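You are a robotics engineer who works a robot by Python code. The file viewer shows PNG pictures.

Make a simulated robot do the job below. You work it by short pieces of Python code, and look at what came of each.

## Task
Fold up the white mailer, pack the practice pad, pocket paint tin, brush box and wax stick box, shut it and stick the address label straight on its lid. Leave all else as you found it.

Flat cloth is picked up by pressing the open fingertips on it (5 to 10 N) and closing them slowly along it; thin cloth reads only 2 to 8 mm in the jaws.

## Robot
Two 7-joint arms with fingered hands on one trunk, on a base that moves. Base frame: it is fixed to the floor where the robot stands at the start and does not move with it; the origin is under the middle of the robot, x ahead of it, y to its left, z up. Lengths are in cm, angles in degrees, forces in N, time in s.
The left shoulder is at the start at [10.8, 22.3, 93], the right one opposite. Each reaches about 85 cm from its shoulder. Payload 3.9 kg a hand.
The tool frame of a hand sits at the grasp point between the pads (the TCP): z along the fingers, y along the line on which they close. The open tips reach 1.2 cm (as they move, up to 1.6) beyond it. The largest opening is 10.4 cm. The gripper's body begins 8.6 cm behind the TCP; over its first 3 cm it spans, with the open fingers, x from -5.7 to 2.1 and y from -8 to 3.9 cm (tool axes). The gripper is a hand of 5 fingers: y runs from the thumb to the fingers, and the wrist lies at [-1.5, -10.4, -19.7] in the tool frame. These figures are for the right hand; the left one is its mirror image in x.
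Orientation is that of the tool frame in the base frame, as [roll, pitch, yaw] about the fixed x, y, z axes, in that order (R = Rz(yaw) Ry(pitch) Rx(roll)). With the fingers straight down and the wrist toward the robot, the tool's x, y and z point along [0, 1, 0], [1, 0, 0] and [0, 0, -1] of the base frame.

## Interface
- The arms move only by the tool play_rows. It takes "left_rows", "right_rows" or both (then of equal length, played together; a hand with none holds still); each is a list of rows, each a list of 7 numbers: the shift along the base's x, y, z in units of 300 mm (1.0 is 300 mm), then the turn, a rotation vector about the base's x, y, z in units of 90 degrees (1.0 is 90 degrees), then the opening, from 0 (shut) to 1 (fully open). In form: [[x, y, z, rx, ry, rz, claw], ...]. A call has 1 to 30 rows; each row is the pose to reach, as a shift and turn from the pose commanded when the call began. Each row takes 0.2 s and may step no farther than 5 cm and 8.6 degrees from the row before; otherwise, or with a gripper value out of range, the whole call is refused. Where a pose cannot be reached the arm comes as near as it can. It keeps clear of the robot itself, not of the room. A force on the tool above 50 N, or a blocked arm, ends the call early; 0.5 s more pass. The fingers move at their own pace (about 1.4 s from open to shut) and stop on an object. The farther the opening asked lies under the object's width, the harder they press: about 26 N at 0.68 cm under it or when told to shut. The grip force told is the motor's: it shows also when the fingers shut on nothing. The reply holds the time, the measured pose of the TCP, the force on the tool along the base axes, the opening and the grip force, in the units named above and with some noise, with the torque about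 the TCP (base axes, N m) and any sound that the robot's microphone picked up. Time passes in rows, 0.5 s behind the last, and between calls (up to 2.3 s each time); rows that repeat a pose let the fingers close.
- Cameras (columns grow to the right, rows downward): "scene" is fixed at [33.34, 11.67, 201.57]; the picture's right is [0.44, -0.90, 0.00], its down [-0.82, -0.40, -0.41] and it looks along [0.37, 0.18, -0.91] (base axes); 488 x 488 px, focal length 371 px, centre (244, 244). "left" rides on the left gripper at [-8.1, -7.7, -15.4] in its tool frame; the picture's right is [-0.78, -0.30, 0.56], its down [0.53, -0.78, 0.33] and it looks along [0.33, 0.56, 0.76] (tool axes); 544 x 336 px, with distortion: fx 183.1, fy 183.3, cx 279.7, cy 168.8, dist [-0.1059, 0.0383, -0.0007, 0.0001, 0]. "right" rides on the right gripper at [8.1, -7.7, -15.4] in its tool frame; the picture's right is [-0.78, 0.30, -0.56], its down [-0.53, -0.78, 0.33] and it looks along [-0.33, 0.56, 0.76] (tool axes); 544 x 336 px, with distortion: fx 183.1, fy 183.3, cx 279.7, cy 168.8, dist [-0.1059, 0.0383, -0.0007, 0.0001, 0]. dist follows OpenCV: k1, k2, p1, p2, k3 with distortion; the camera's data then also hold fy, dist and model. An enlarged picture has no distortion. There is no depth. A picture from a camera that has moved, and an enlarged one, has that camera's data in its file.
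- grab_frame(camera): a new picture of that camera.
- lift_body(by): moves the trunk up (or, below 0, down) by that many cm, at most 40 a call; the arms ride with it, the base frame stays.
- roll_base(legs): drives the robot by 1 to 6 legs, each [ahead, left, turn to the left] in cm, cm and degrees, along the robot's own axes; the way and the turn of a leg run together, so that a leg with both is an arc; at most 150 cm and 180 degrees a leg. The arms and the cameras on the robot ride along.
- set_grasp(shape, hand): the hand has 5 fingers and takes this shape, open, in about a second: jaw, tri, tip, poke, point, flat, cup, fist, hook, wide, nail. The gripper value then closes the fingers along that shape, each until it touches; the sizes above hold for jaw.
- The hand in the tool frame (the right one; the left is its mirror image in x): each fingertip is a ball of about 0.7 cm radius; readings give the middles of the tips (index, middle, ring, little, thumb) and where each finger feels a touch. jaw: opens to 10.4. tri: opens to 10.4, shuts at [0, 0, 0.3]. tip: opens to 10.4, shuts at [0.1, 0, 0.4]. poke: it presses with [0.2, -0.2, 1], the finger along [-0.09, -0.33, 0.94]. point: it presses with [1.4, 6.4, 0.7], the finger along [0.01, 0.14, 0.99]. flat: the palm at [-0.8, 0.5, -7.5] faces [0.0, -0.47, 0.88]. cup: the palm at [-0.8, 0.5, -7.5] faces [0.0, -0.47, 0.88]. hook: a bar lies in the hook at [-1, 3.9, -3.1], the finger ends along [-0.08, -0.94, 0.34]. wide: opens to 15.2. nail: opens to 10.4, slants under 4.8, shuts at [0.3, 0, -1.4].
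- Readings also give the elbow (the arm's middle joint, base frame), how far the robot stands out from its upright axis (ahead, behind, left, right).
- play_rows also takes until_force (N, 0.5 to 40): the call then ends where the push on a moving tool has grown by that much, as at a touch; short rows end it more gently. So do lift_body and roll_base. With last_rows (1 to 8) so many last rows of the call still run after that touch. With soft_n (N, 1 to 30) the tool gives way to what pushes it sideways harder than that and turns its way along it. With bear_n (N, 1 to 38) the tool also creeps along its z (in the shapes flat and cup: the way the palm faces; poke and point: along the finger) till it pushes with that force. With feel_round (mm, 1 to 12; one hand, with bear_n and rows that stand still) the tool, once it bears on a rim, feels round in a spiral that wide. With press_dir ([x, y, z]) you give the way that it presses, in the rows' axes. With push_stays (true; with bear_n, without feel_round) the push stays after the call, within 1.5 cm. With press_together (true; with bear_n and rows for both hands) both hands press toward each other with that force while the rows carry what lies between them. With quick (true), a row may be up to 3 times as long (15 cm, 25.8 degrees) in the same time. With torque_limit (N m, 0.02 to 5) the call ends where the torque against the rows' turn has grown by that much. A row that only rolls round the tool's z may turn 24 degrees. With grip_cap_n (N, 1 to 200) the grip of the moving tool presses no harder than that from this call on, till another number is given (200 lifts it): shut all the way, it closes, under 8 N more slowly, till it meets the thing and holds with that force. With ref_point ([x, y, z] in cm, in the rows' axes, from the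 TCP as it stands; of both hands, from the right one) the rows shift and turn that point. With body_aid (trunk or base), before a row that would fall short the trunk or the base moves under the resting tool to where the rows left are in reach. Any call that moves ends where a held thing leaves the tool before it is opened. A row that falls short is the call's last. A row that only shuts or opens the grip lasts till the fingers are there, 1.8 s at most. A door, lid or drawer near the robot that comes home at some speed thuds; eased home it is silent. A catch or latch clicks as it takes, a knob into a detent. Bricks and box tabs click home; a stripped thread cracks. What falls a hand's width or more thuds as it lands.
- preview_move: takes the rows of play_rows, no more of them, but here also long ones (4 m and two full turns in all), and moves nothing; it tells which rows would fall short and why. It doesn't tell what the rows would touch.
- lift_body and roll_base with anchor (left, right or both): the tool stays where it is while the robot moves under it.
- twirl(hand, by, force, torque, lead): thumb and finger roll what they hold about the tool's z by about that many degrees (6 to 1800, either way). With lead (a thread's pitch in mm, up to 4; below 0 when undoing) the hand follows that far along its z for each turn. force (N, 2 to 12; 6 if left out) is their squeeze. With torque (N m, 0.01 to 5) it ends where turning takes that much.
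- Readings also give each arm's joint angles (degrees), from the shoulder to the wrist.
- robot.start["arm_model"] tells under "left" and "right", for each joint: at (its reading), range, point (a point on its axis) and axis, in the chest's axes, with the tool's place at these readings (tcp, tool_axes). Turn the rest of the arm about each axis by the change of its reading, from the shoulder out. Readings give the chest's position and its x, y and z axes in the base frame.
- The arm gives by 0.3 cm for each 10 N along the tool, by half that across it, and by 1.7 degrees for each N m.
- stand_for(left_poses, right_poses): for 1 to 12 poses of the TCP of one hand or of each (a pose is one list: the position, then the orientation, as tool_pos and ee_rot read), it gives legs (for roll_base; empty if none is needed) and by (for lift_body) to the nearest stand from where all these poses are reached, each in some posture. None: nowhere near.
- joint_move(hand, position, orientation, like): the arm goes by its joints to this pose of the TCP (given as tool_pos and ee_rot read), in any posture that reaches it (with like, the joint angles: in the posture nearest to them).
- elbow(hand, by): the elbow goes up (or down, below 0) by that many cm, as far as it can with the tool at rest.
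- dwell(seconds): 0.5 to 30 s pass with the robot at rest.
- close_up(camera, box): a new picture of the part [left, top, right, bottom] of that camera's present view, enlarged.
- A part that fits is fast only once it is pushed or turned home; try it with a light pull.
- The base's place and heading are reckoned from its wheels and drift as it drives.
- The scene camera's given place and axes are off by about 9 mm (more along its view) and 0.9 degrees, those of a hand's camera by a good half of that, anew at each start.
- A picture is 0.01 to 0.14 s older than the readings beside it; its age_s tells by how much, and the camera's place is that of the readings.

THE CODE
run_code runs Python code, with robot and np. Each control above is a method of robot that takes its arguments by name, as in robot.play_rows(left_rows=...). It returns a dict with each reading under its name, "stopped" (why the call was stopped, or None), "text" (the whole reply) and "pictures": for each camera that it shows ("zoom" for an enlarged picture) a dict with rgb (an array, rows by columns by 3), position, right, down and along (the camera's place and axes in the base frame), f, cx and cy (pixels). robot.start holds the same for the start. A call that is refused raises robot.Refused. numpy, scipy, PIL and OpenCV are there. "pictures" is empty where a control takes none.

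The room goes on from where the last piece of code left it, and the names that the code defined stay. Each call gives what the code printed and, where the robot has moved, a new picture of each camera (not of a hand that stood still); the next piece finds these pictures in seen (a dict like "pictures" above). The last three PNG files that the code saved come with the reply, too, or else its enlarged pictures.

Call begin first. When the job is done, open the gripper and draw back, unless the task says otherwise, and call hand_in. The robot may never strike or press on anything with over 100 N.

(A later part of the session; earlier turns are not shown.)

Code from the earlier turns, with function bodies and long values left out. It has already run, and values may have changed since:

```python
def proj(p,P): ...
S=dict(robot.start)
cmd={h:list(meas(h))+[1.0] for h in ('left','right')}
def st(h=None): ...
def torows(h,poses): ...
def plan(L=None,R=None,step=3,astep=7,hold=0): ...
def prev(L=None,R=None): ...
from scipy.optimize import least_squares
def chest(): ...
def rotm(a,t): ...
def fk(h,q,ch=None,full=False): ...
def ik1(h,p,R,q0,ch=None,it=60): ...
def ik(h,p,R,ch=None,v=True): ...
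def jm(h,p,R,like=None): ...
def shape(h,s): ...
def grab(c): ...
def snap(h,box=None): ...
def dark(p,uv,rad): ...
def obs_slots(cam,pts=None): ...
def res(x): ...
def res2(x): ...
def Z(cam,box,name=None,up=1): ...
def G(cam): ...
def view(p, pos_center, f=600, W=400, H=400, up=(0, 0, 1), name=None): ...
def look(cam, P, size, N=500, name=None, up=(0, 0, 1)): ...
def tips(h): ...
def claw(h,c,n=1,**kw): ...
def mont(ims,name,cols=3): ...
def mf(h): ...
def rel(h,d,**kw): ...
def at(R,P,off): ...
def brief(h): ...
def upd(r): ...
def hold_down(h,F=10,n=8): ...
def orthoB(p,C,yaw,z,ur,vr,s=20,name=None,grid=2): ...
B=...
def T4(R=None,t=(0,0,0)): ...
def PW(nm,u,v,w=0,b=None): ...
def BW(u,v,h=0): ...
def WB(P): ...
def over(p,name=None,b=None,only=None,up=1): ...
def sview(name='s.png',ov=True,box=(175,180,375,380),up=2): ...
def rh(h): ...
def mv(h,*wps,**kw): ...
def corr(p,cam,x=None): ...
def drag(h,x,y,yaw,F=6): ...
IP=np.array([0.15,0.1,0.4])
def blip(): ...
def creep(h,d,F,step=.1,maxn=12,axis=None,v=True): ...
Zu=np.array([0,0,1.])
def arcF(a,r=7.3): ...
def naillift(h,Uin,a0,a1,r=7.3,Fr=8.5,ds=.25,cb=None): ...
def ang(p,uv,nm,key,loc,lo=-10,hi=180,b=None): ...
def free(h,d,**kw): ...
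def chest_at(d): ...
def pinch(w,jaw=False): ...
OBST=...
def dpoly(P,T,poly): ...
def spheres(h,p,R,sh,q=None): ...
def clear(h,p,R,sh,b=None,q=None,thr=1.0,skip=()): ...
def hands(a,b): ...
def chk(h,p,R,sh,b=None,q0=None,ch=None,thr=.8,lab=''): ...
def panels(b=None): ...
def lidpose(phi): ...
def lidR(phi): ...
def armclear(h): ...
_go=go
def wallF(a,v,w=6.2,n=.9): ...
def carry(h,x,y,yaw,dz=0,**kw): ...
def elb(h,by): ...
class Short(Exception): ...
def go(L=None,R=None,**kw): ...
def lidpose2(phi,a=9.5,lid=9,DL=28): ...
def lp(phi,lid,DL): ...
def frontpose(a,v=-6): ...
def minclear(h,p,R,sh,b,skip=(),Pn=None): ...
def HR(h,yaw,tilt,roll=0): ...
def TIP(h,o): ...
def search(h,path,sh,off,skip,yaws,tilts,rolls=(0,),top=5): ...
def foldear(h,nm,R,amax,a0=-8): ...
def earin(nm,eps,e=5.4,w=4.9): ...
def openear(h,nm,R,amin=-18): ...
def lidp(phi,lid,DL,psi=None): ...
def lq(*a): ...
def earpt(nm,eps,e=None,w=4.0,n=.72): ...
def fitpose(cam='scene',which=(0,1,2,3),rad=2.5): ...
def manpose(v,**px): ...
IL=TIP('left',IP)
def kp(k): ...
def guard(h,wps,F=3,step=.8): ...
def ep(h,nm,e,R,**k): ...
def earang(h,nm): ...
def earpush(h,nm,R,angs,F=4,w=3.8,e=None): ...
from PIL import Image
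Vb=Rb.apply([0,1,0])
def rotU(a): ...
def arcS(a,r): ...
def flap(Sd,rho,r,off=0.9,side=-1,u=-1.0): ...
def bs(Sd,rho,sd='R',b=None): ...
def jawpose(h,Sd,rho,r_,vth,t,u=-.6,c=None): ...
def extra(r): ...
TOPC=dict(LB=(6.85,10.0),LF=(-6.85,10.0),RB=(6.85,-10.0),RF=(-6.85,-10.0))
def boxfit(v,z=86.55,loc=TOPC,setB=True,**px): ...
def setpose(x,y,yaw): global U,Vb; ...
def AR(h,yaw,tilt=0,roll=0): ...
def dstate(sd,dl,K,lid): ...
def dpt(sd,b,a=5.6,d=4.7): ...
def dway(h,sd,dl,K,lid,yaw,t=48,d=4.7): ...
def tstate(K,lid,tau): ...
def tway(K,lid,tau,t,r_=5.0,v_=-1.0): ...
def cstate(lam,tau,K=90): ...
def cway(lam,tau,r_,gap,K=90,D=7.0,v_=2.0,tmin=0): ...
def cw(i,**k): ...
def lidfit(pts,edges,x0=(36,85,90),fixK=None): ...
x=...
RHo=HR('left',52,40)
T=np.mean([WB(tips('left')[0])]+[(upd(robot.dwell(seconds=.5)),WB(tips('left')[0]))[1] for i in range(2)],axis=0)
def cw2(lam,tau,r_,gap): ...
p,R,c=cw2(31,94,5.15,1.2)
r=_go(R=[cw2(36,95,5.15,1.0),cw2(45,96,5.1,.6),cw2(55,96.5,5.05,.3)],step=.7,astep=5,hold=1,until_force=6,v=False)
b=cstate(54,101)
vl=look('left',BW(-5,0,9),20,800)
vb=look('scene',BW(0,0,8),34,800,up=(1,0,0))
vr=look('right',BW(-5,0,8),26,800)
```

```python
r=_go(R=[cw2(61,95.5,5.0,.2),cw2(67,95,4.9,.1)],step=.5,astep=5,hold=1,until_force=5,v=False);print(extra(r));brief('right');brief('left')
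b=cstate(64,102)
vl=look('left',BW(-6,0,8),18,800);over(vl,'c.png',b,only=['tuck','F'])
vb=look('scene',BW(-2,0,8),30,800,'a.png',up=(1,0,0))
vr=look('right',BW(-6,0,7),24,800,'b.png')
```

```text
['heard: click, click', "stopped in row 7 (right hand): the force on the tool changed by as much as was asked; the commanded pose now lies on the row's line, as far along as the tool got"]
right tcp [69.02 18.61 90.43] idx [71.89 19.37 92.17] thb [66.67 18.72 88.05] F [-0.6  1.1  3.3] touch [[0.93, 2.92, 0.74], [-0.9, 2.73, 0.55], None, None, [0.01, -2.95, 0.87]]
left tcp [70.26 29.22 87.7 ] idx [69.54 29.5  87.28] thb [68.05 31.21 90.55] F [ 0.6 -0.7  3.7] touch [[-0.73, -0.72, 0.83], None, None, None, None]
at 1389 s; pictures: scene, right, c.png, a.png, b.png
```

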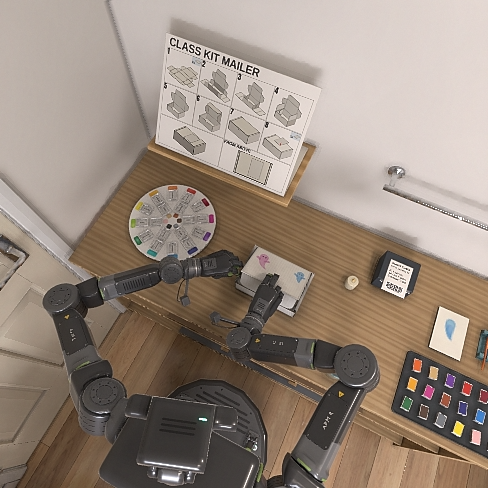

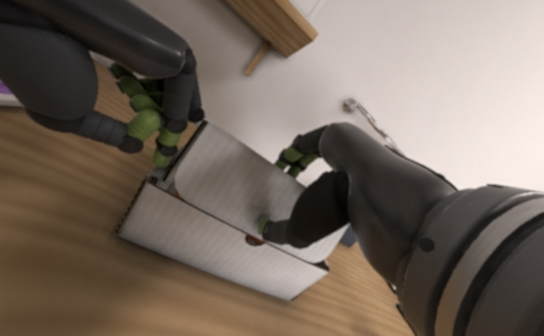

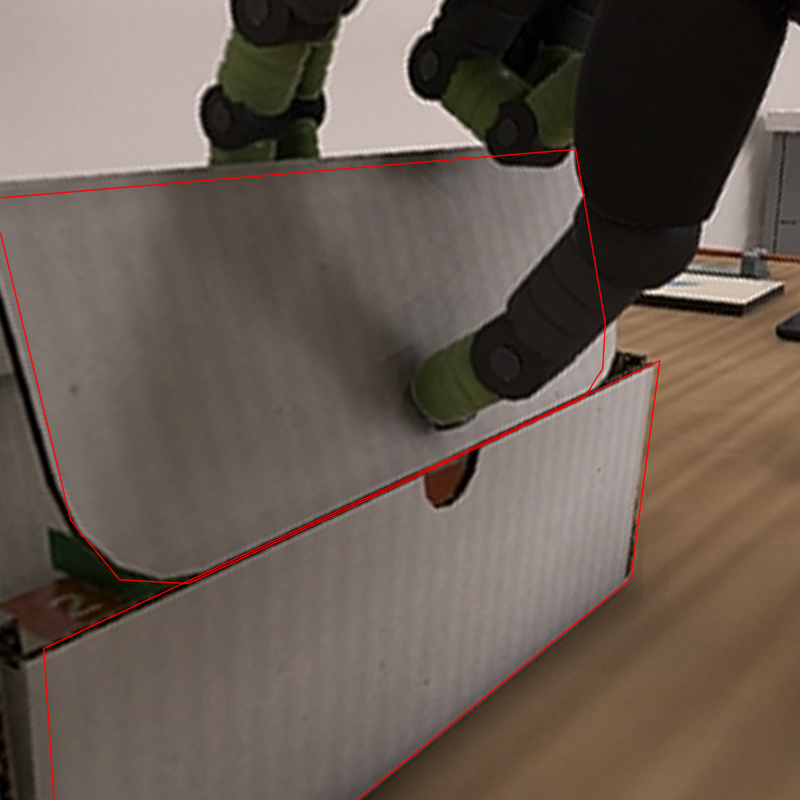

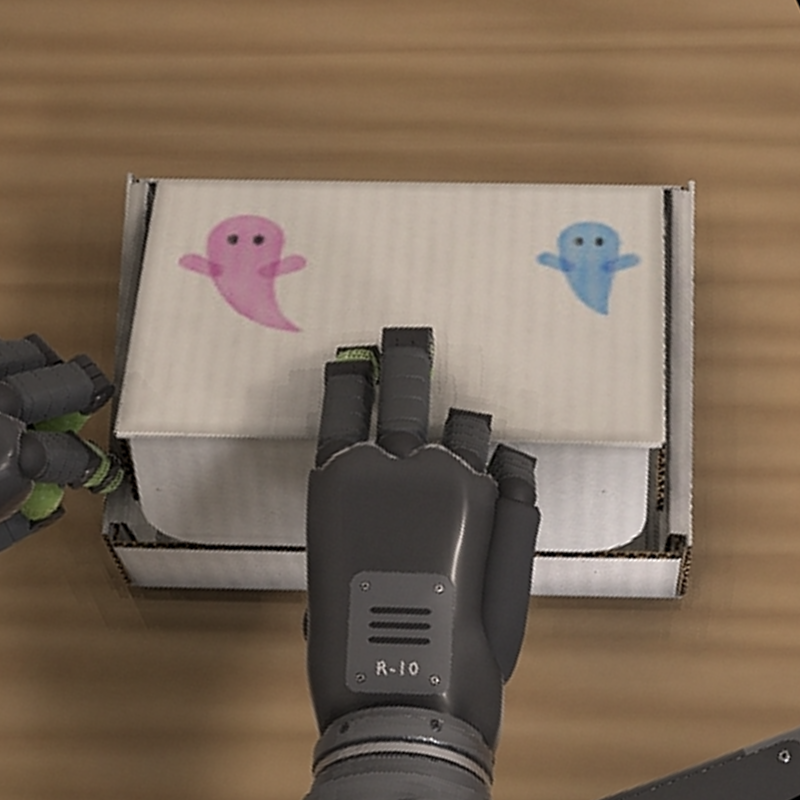

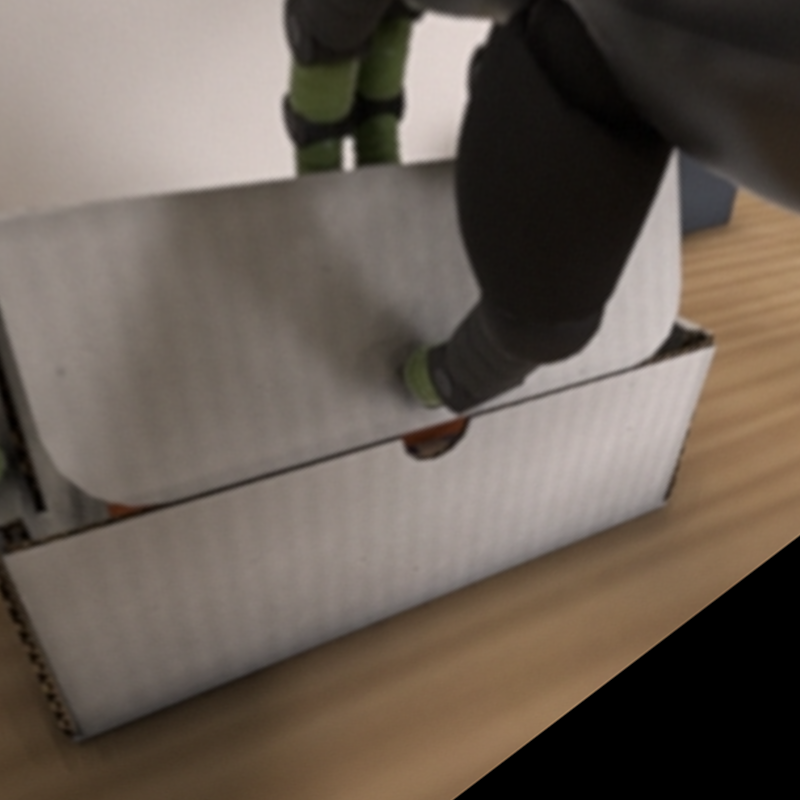

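```python
ims=[look('scene',BW(-6,9.5,7.5),8,500,up=(1,0,0)),look('scene',BW(-6,-9.5,7.5),8,500,up=(1,0,0)),look('right',BW(-6,9,7.5),8,500),look('right',BW(-7,-8,7.2),8,500),look('left',BW(-7,7.5,7.2),7,500),look('left',BW(-7,-5,7.2),9,500)]
def mont2(vs,name,cols=3):
    A=[np.asarray(v['rgb']).astype(np.uint8) for v in vs]
    while len(A)%cols: A.append(A[0]*0)
    Image.fromarray(np.vstack([np.hstack(A[i:i+cols]) for i in range(0,len(A),cols)])).save(name)
mont2(ims,'a.png')
print(r['text'])
```

```text
t: 1388.6
left_tool_pos: [70.26, 29.22, 87.7]
left_ee_rot: [139.0, 0.0, 35.8]
left_force: [0.6, -0.7, 3.7]
left_torque: [-0.01, -0.02, 0.01]
left_width: 0.0
left_gripper_force: 0.0
left_shape: poke
left_fingertips: [[-0.42, -0.77, -0.11], [0.88, -0.36, -4.8], [2.51, -0.67, -5.53], [3.7, -0.91, -6.2], [-0.63, -0.33, -4.06]]
left_touch: [[-0.73, -0.72, 0.83], -, -, -, -]
left_joint angles: [62.6, 58.6, -68.4, 106.5, 117.2, -12.6, -47.5]
left_elbow: [36.3, 67.16, 98.25]
right_tool_pos: [69.02, 18.61, 90.43]
right_ee_rot: [140.9, 0.3, 87.2]
right_force: [-0.6, 1.1, 3.3]
right_torque: [0.03, 0.03, 0.02]
right_width: 5.03
right_gripper_force: 0.1
right_shape: tri
right_fingertips: [[0.89, 3.3, 0.43], [-0.91, 3.24, 0.44], [-2.56, -0.66, -5.52], [-3.6, -0.92, -6.22], [0.01, -3.33, 0.36]]
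right_touch: [[0.93, 2.92, 0.74], [-0.9, 2.73, 0.55], -, -, [0.01, -2.95, 0.87]]
right_joint angles: [104.3, 11.3, -114.2, 116.1, 15.9, -99.6, 117.0]
right_elbow: [53.21, -9.5, 111.37]
right joints allow a turn about the tool's z of: [60.0, -100.0]
trunk travel left (down, up): [-20.4, 18.7]
robot x, y, heading: [16.13, 17.73, 0.1]
stands out: [58.1, 41.3, 56.9, 33.9]
chest position: [17.04, 17.76, 108.6]
chest axes: [[0.9919, 0.001, -0.1273], [-0.0012, 1.0, -0.0012], [0.1273, 0.0013, 0.9919]]
heard: click, click
stopped in row 7 (right hand): the force on the tool changed by as much as was asked; the commanded pose now lies on the row's line, as far along as the tool got
at 1389 s; pictures: a.png
```

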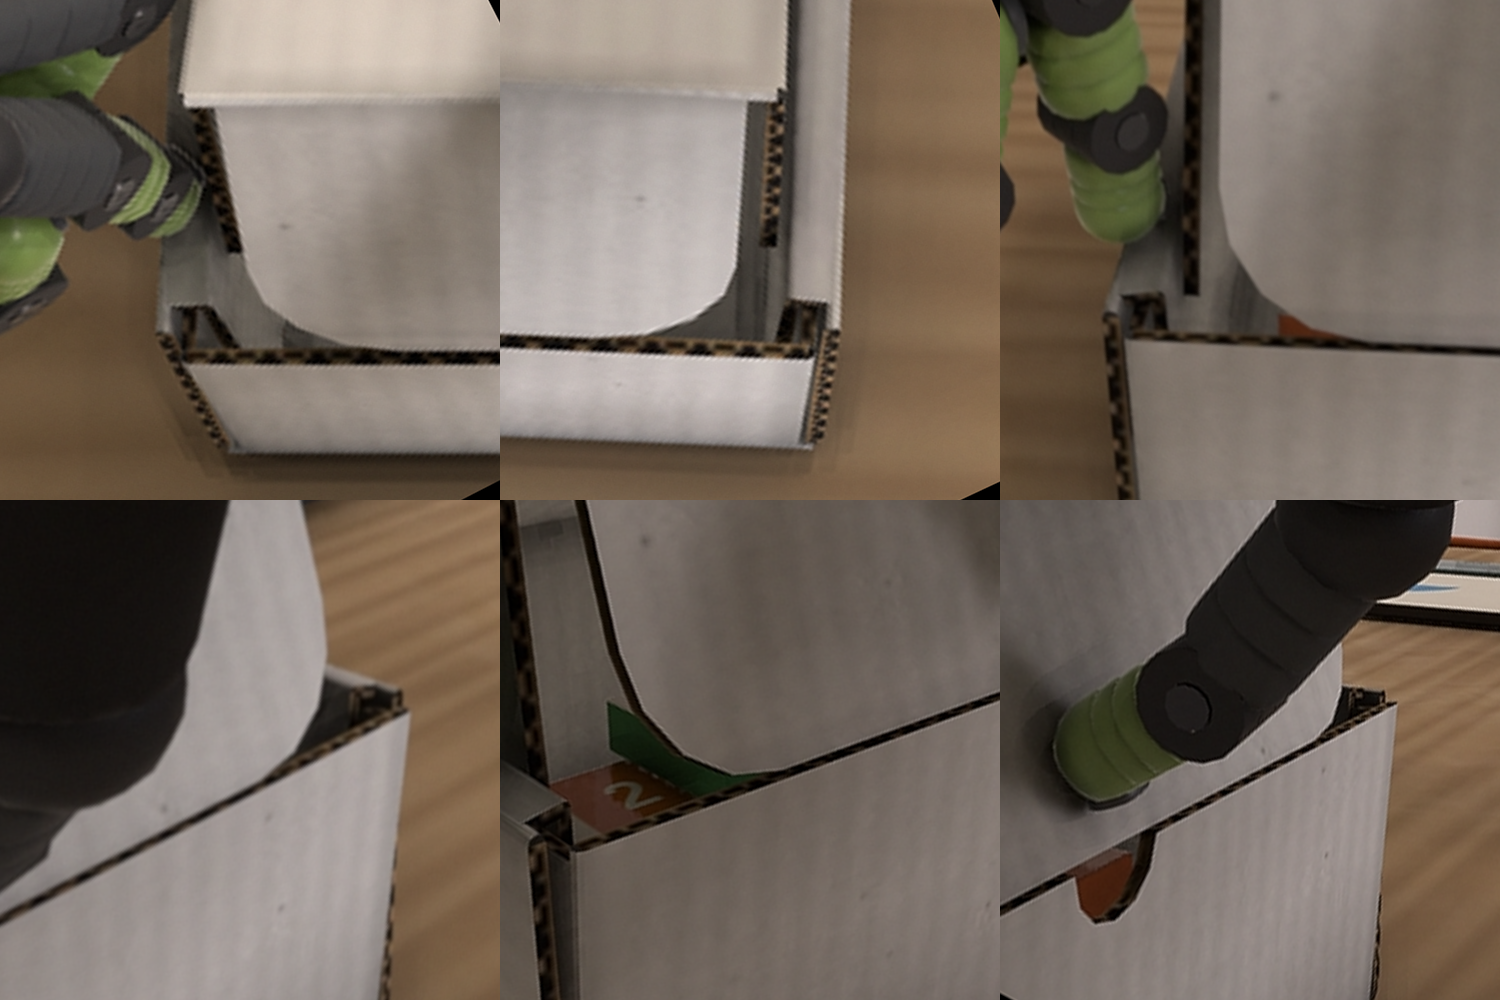

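```python
def bright(v,g=1.5):
    v=dict(v);v['rgb']=np.clip(255*(np.asarray(v['rgb'])/255.)**(1/g),0,255).astype(np.uint8);return v
b=cstate(63,102)
vb=look('scene',BW(0,0,8),28,900,up=(1,0,0));over(bright(vb,1.2),'a.png',b,only=['IL','IR','TL','TR','DL','DR'])
v=look('right',BW(-5,9,5),10,800);over(bright(v),'b.png',b,only=['IL','TL','DL'])
v=look('left',BW(-5,9,6.5),8,800);over(bright(v),'c.png',b,only=['IL','TL','DL'])
```

```text
at 1389 s; pictures: a.png, b.png, c.png
```

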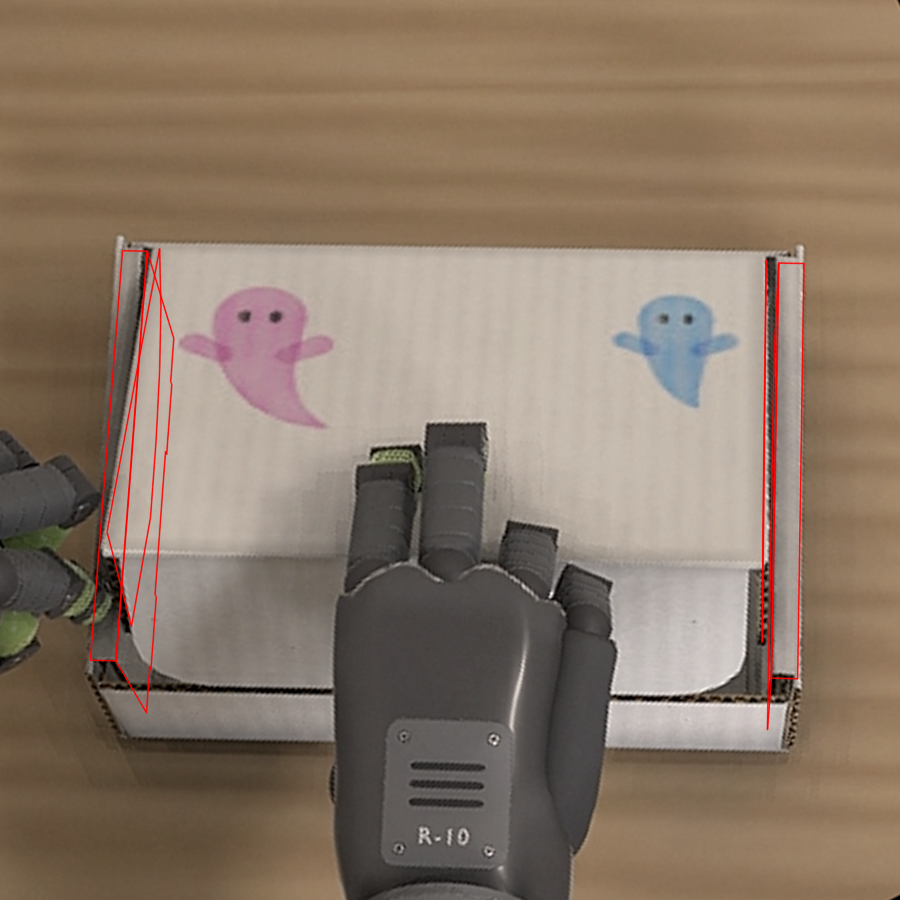

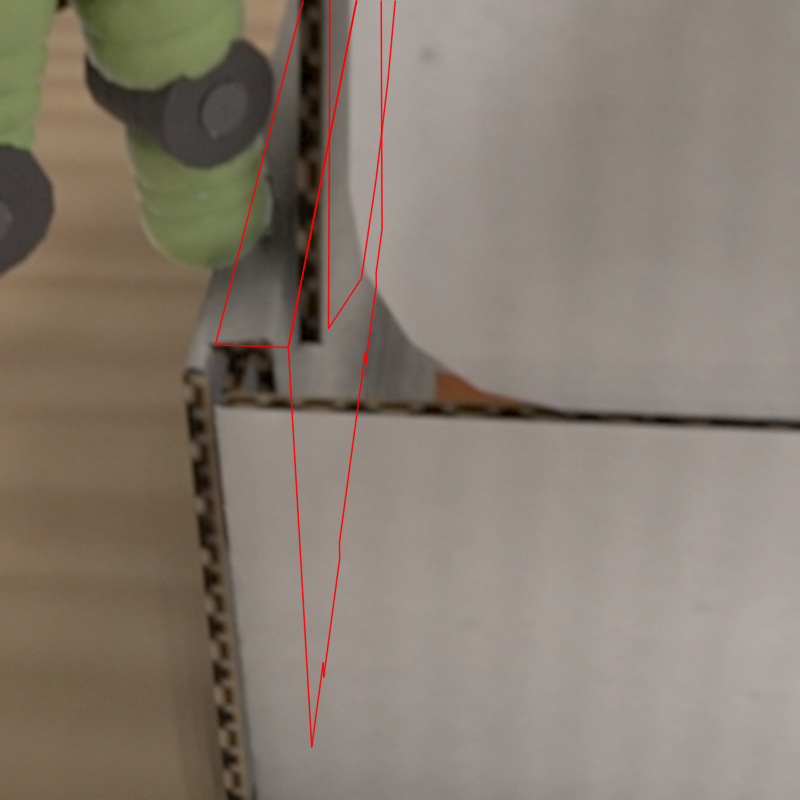

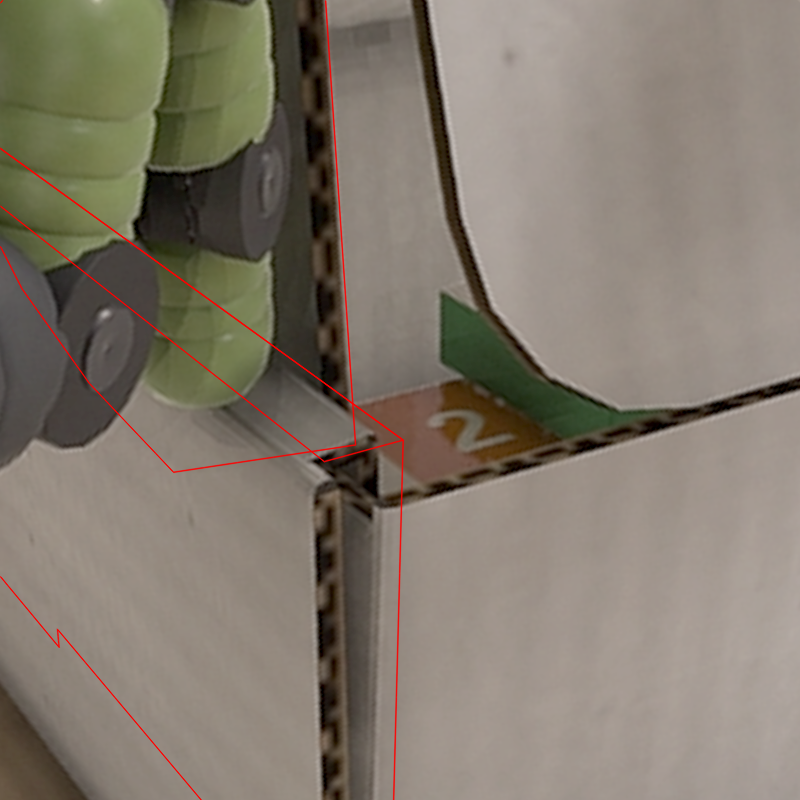

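```python
for s in ((65,95.5,4.95,.1),(67,95,4.9,.1),(69,95,4.9,.1)):
    r=_go(R=[cw2(*s)],step=.4,astep=4,hold=2,v=False);print(s,mf('right'),S.get('right_touch'),mf('left'),extra(r))
    if np.linalg.norm(mf('right'))>9: break
ims=[look('scene',BW(-6,9.5,7.5),8,500,up=(1,0,0)),look('scene',BW(-6,-9.5,7.5),8,500,up=(1,0,0)),look('right',BW(-6,9,7.5),8,500),look('right',BW(-7,0,7.2),8,500),look('left',BW(-7,7.5,7.2),7,500),look('left',BW(-7,-2,7.2),9,500)]
mont2(ims,'a.png')
```

```text
(65, 95.5, 4.95, 0.1) [-1.9  -1.    7.65] [[0.83, 2.8, 0.59], [-0.89, 2.88, 0.6], None, None, [0.05, -2.97, 0.84]] [-0.59  0.35  3.48] []
(67, 95, 4.9, 0.1) [-1.44 -1.22 10.37] [[0.92, 2.94, 0.59], [-0.86, 2.87, 0.58], None, None, [-0.01, -3.05, 0.83]] [0.1  0.32 3.26] []
at 1391 s; pictures: scene, a.png
```

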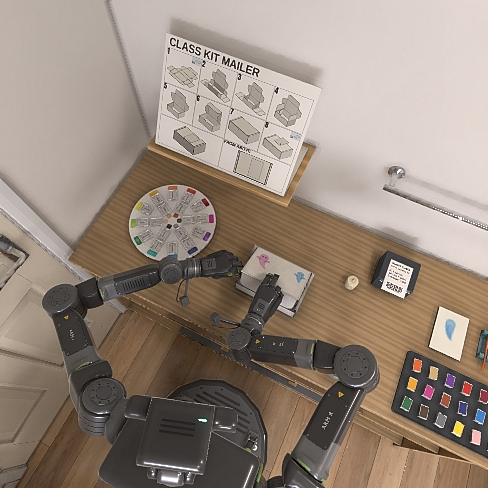

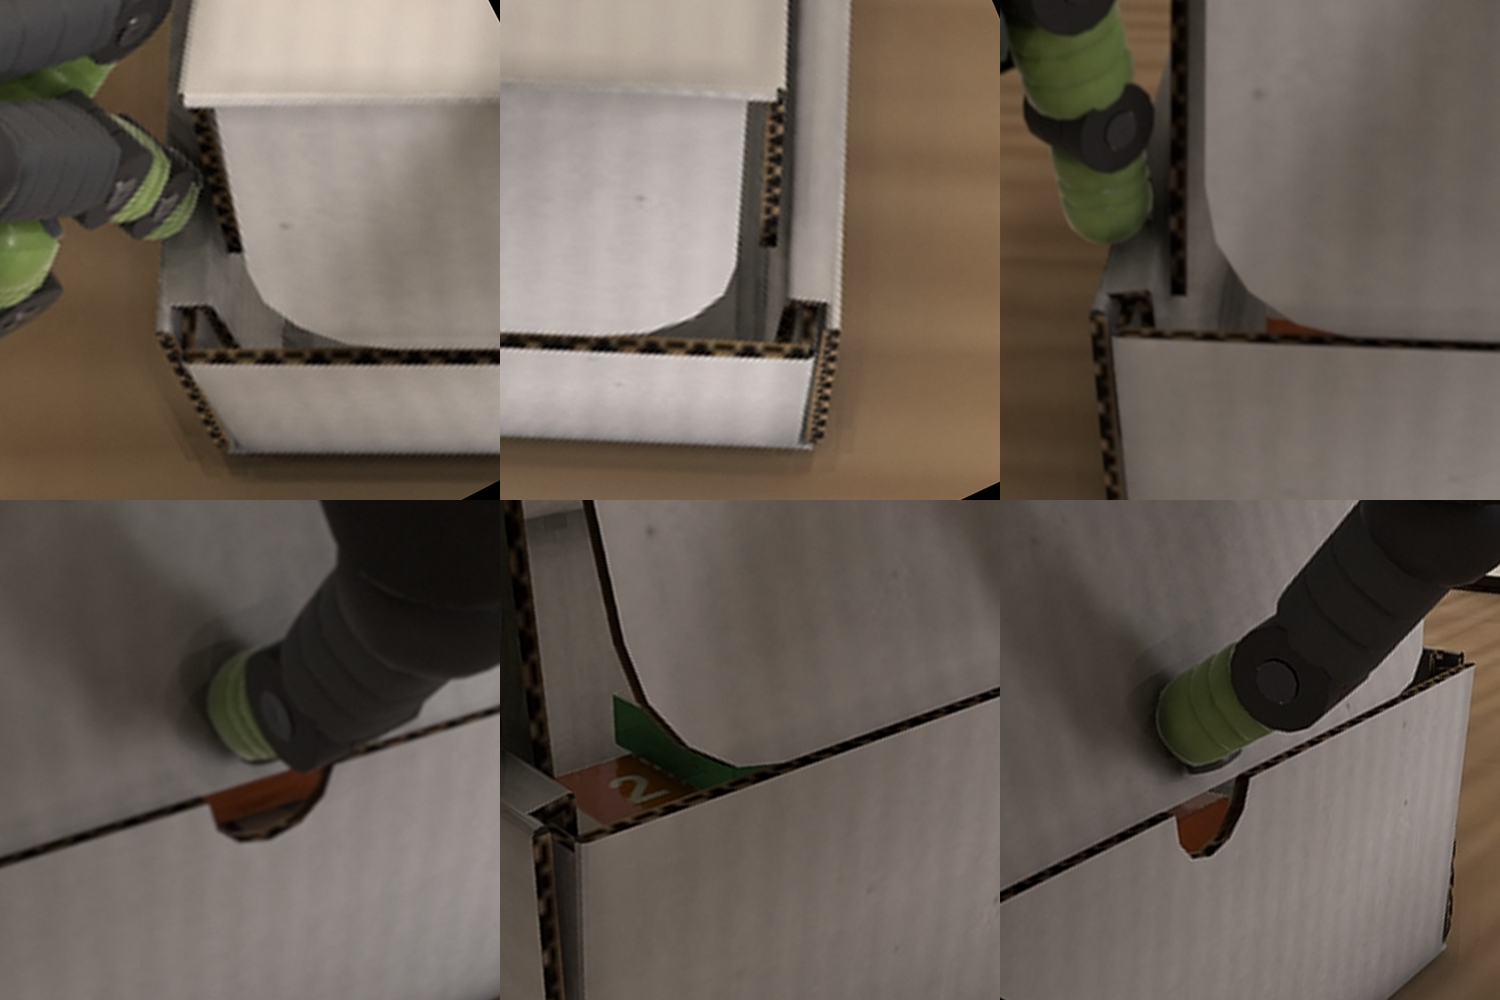

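```python
for s in ((62,95.5,5.0,.2),(60,97,5.0,.2),(60,101,5.0,.2),(63,101,4.95,.15),(65.5,101,4.9,.1),(68,100.5,4.9,.1)):
    r=_go(R=[cw2(*s)],step=.5,astep=4,hold=2,v=False);print(s,mf('right'),[t is not None for t in S.get('right_touch') or []],mf('left'),extra(r))
    if np.linalg.norm(mf('right'))>9: break
ims=[look('scene',BW(-6,9.5,7.5),8,500,up=(1,0,0)),look('scene',BW(-6,-9.5,7.5),8,500,up=(1,0,0)),look('right',BW(-6,9,7.5),8,500),look('right',BW(-7,0,7.2),8,500),look('left',BW(-7,7.5,7.2),7,500),look('left',BW(-7,-2,7.2),9,500)]
mont2(ims,'a.png')
```

```text
(62, 95.5, 5.0, 0.2) [-0.57 -0.02  0.95] [True, False, False, False, True] [ 0.51 -0.45  4.69] []
(60, 97, 5.0, 0.2) [-1.37 -0.32  1.04] [False, False, False, False, True] [-0.72  0.92  1.67] ['heard: click, click, click, click']
(60, 101, 5.0, 0.2) [-1.61 -0.58  1.34] [False, False, False, False, True] [-0.16  0.73  0.24] []
(63, 101, 4.95, 0.15) [-1.88 -0.13  3.37] [True, True, False, False, True] [-0.02  0.6  -0.17] []
(65.5, 101, 4.9, 0.1) [-2.2  -0.95  9.58] [True, True, False, False, True] [0.07 0.24 0.44] []
at 1398 s; pictures: scene, right, a.png
```

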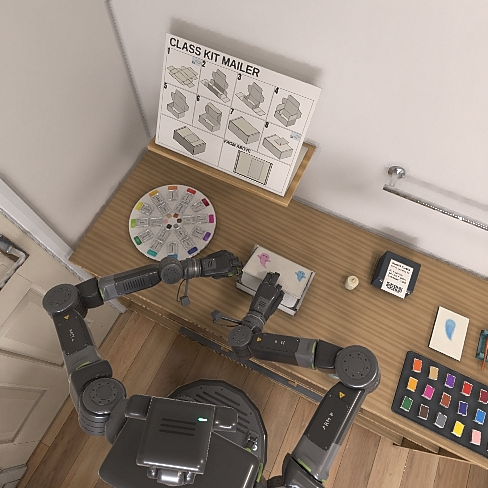

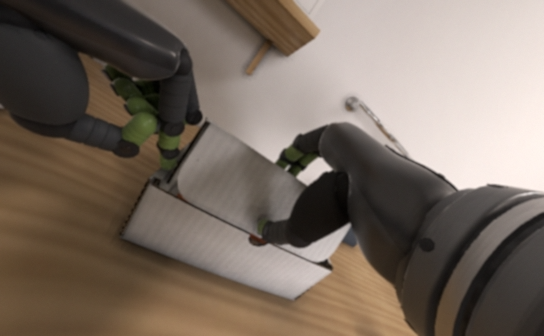

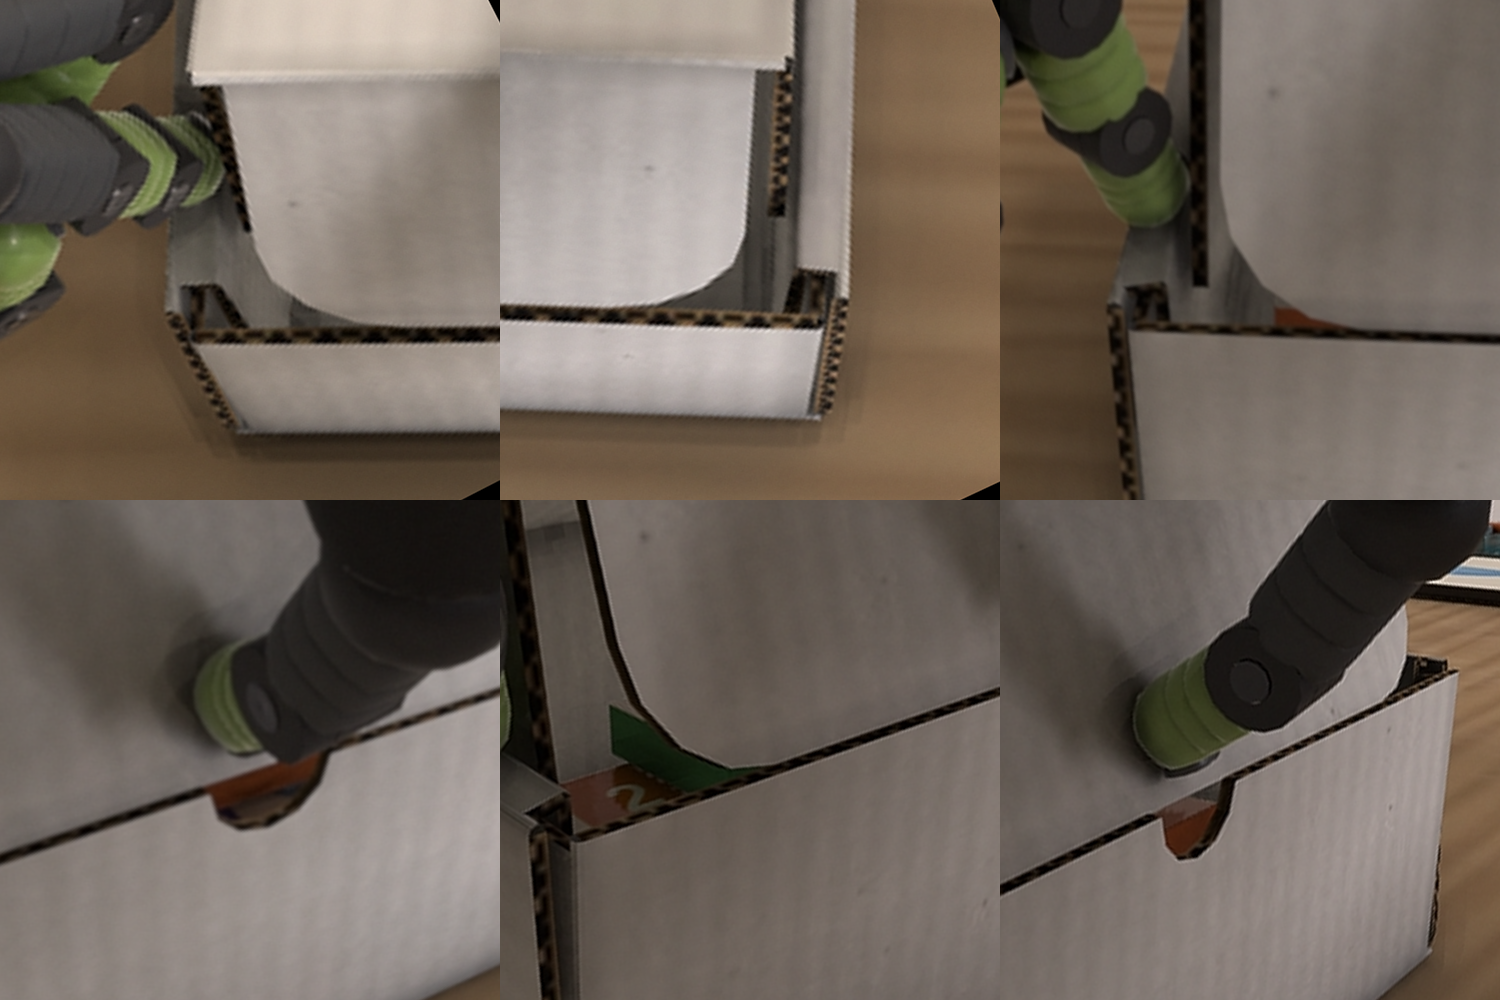

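```python
print(TOPC)
v1=look('scene',BW(0,0,7),36,700,'a.png',up=(1,0,0))
Image.fromarray(np.asarray(G('right')['rgb']).astype(np.uint8)).resize((1088,672)).save('b.png')
Image.fromarray(np.asarray(G('left')['rgb']).astype(np.uint8)).resize((1088,672)).save('c.png')
st('left');st('right')
```

```text
{'LB': (6.85, 10.0), 'LF': (-6.85, 10.0), 'RB': (6.85, -10.0), 'RF': (-6.85, -10.0)}
left p [70.16, 29.4, 87.56] r [139.1, 0.1, 35.7] F [0.1, 0.0, 0.7] w 0.0 g 0.2 j [62, 59, -68, 106, 117, -13, -48]
right p [69.45, 18.71, 90.18] r [141.3, -0.4, 87.5] F [-1.8, -1.1, 10.1] w 5.27 g 0.0 j [104, 12, -114, 115, 16, -98, 117]
at 1398 s; pictures: a.png, b.png, c.png
```

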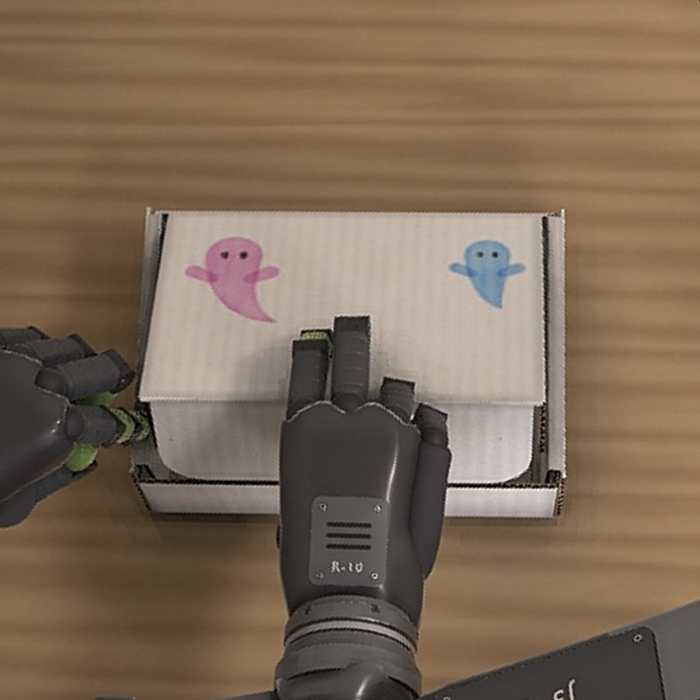

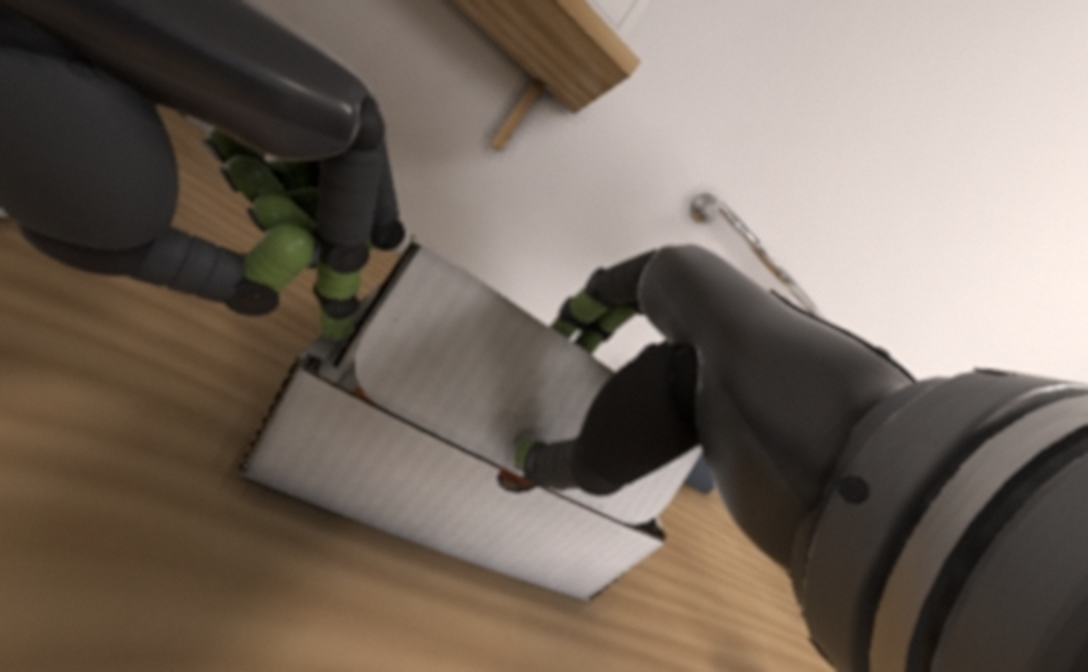

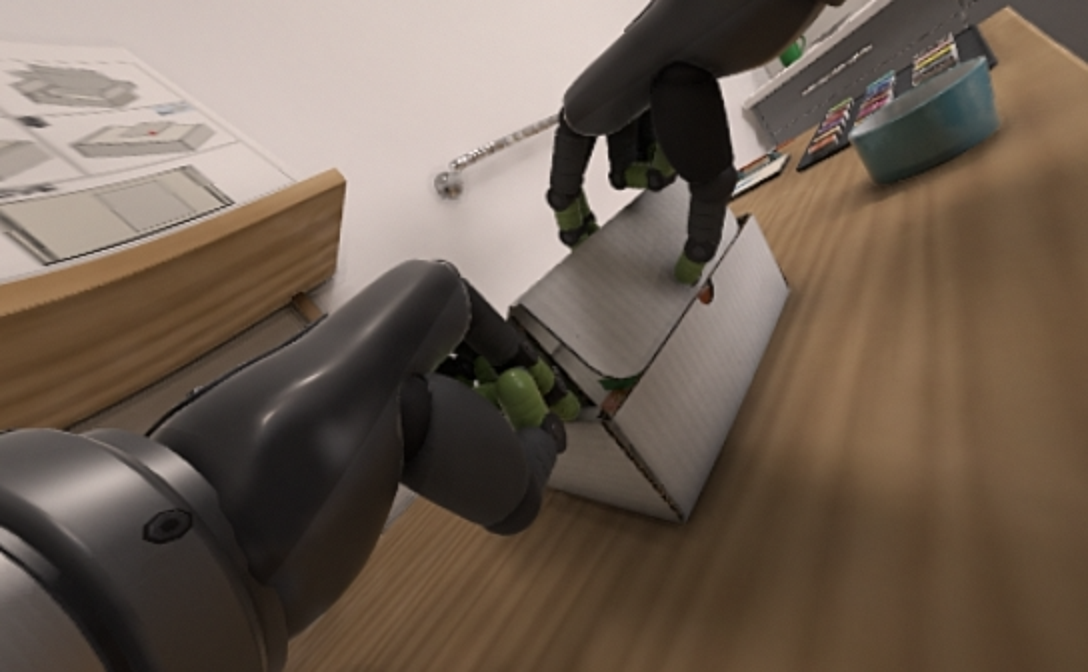

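```python
P_=panels(cstate(63,100))
for k in ('lid','tuck','F','SL','TL','IL','DL'):
    print(k,np.round(P_[k][1],2).tolist())
print(tips('left'));print(tips('right'))
tl=tips('left')
Pl=np.array(S['left_fingertips'][0]) if 'left_fingertips' in S else BW(-5,10.5,8)
print([k for k in S.keys()])
a=look('scene',BW(-5,10.3,7.5),9,450,up=(1,0,0));b=look('right',BW(-5,10.3,7.5),10,450);c=look('left',BW(-5,10.3,7.5),10,450)
Image.fromarray(np.hstack([np.asarray(x['rgb']).astype(np.uint8) for x in (a,b,c)])).save('a.png')
```

```text
lid [[0.0, -9.7], [0.0, 9.7], [13.9, 9.7], [13.9, -9.7]]
tuck [[0.0, -9.1], [0.0, 9.1], [5.0, 9.1], [6.2, 8.5], [6.75, 7.2], [6.75, -7.2], [6.2, -8.5], [5.0, -9.1]]
F [[0.0, -10.5], [0.0, 10.5], [-7.2, 10.5], [-7.2, -10.5]]
SL [[-7.25, 0.0], [7.25, 0.0], [7.25, 7.25], [-7.25, 7.25]]
TL [[-6.85, 0.0], [6.85, 0.0], [6.85, 0.8], [-6.85, 0.8]]
IL [[-6.85, 0.0], [6.85, 0.0], [6.55, 6.95], [5.0, 6.95], [5.0, 7.25], [2.5, 7.25], [2.5, 6.95], [-2.5, 6.95], [-2.5, 7.25], [-5.0, 7.25], [-5.0, 6.95], [-6.55, 6.95]]
DL [[0.3, 0.0], [1.0, 1.9], [2.2, 3.5], [4.0, 5.0], [6.2, 6.3], [11.05, 6.3], [13.25, 0.0]]
[[70.08 29.09 87.25]
 [68.89 32.69 90.95]
 [69.8  34.22 91.3 ]
 [70.4  35.42 91.64]
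 [67.98 31.48 90.46]]
[[72.44 19.46 92.  ]
 [72.31 17.79 91.97]
 [65.37 16.3  94.06]
 [64.69 15.28 94.43]
 [67.05 18.79 87.91]]
['stopped', 'text', 't', 'left_tool_pos', 'left_ee_rot', 'left_force', 'left_torque', 'left_width', 'left_gripper_force', 'left_shape', 'left_fingertips', 'left_joint angles', 'left_elbow', 'right_tool_pos', 'right_ee_rot', 'right_force', 'right_torque', 'right_width', 'right_gripper_force', 'right_shape', 'right_fingertips', 'right_joint angles', 'right_elbow', 'trunk travel left (down, up)', 'robot x, y, heading', 'stands out', 'chest position', 'chest axes', 'pictures', 'arm_model', "left joints allow a turn about the tool's z of", "right joints allow a turn about the tool's z of", 'stopped in row 10 (left hand)', 'stopped in row 14 (right hand)', 'left_still pressing with', 'stopped in row 8 (left hand)', 'stopped in row 3 (left hand)', 'stopped in row 9 (right hand)', 'right hand out of reach, approached as far as the arm can', 'left hand out of reach, approached as far as the arm can', 'right_still pressing with', 'stopped in row 11 (left hand)', 'stopped in row 9 (left hand)', 'stopped in row 5 (left hand)', 'heard', 'stopped in row 5 (right hand)', 'stopped in row 4 (left hand)', 'stopped in row 6 (left hand)', 'stopped in row 7 (right hand)', 'left_mean force', 'left_touch', 'right_mean force', 'right_touch']
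at 1398 s; pictures: a.png
```

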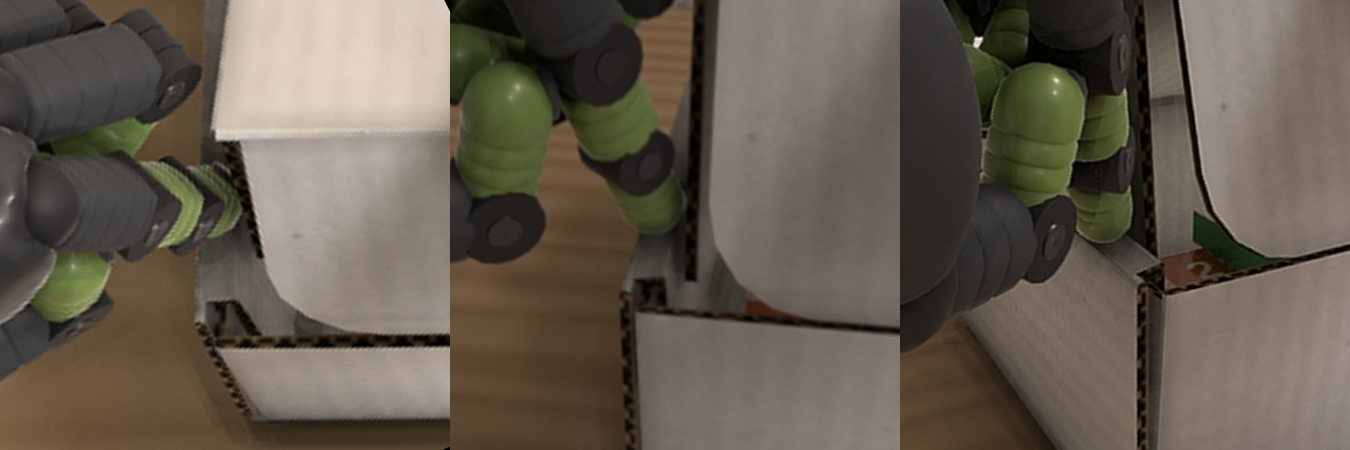

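```python
print(IP,IL)
print(OBST)
Image.fromarray(over(v1,b=cstate(63,100))).save('a.png')
print(S['chest position'],S['left_elbow'])
```

```text
[0.15 0.1  0.4 ] [-0.15  0.1   0.4 ]
{'cup': ('cyl', 58.4, -9.9, 4.3, 84.8), 'tea': ('cyl', 85.3, -5.4, 2.2, 85), 'prn': ('box', 88, 103, -24, -11, 79, 88), 'shelf': ('box', 86.5, 112, 22, 90, 107.5, 150), 'wall': ('box', 109.5, 200, -200, 200, 0, 200), 'table': ('box', 50, 109, -150, 88, 60, 79.03)}
[16.9, 17.65, 108.64] [36.33, 67.29, 98.09]
at 1398 s; pictures: a.png
```

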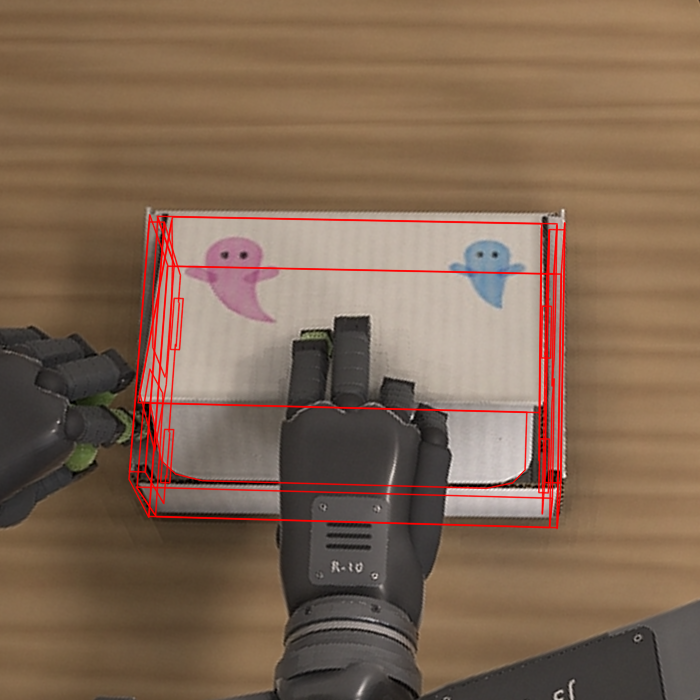

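```python
OUTC={'LB':(7.25,10.7),'RB':(7.25,-10.7),'LF':(-7.25,10.7),'RF':(-7.25,-10.7)}
boxfit(v1,loc=OUTC,LB=(147,208),RB=(566,210),LF=(131,472),RF=(566,481))
Image.fromarray(over(v1,b=cstate(63,100))).save('a.png')
b=cstate(62,102)
for yaw in (65,80,90):
  for tilt in (25,40,50):
    R=HR('left',yaw,tilt);p=at(R,BW(8.3,2,5.3),IL)
    chk('left',p,R,'poke',b,thr=1.5,lab=f'{yaw} {tilt}')
```

```text
[75.01 18.28 -1.87] [-0.03 -0.33 -0.07  0.28 -0.03 -0.26  0.12  0.31]
65 25 left [83.4 20.3 84.9] [ 74  20 -59  53 107 -51 -57] err 0.0 m 43 [(-0.9, 'tk', 'lid'), (-0.6, 'ti', 'lid'), (-0.0, 'ti', 'K'), (0.1, 'id', 'K'), (0.1, 'id', 'lid'), (0.4, 'I', 'K'), (0.5, 'tm', 'lid')]
65 40 left [83.4 20.4 84.8] [ 62  17 -39  54 108 -52 -71] err 0.0 m 40 [(-1.0, 'tm', 'DL'), (-1.0, 'tm', 'lid'), (-0.4, 'tb', 'DL'), (-0.4, 'tb', 'lid'), (-0.4, 'ti', 'lid'), (-0.2, 'id', 'K'), (-0.1, 'id', 'lid')]
65 50 left [83.4 20.4 84.8] [ 57  12 -25  51 110 -56 -82] err 0.0 m 35 [(-1.2, 'tm', 'DL'), (-1.1, 'tb', 'SL'), (-1.1, 'tb', 'TL'), (-0.9, 'tm', 'IL'), (-0.6, 'T', 'lid'), (-0.6, 'tm', 'TL'), (-0.5, 'tb', 'KL')]
80 25 left [83.5 20.3 84.9] [ 81   6 -48  21 108 -74 -83] err 0.0 m 19 [(-0.2, 'ti', 'K'), (-0.2, 'ti', 'lid'), (-0.2, 'tk', 'lid'), (-0.1, 'tk', 'K'), (0.1, 'id', 'K'), (0.2, 'id', 'lid'), (0.4, 'I', 'K')]
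80 40 left [83.5 20.4 84.8] [ 80   3 -31   7 110 -79 -98] err 0.1 m 5 [(-0.9, 'tk', 'K'), (-0.8, 'ti', 'K'), (-0.7, 'ti', 'lid'), (-0.4, 'tm', 'DL'), (-0.4, 'tm', 'lid'), (-0.3, 'tk', 'lid'), (-0.3, 'tm', 'IL')]
80 50 left [83.5 20.4 84.8] [ 70   6 -23  23 111 -78 -96] err 1.5 m 21 [(-1.2, 'tm', 'KL'), (-0.9, 'tk', 'K'), (-0.9, 'tm', 'IL'), (-0.8, 'ti', 'K'), (-0.8, 'tm', 'K'), (-0.8, 'tm', 'SL'), (-0.7, 'tm', 'TL')]
90 25 left [83.5 20.3 84.9] [ 81   8 -53  25 114 -80 -86] err 3.4 m 23 [(0.2, 'id', 'K'), (0.2, 'id', 'lid'), (0.2, 'ti', 'K'), (0.2, 'ti', 'lid'), (0.4, 'I', 'K'), (0.4, 'tk', 'K'), (0.4, 'tk', 'lid')]
90 40 left [83.5 20.3 84.8] [ 75   9 -43  25 120 -83 -92] err 4.4 m 23 [(-0.1, 'ti', 'K'), (-0.1, 'ti', 'lid'), (0.0, 'tk', 'K'), (0.1, 'id', 'K'), (0.1, 'id', 'lid'), (0.2, 'tk', 'lid'), (0.2, 'tm', 'K')]
90 50 left [83.5 20.4 84.8] [ 71   9 -36  26 124 -84 -95] err 5.4 m 24 [(-0.2, 'tm', 'K'), (-0.2, 'tm', 'KL'), (-0.2, 'tm', 'SL'), (-0.1, 'ti', 'K'), (0.0, 'tk', 'K'), (0.1, 'T', 'K'), (0.1, 'T', 'lid')]
at 1398 s; pictures: a.png
```

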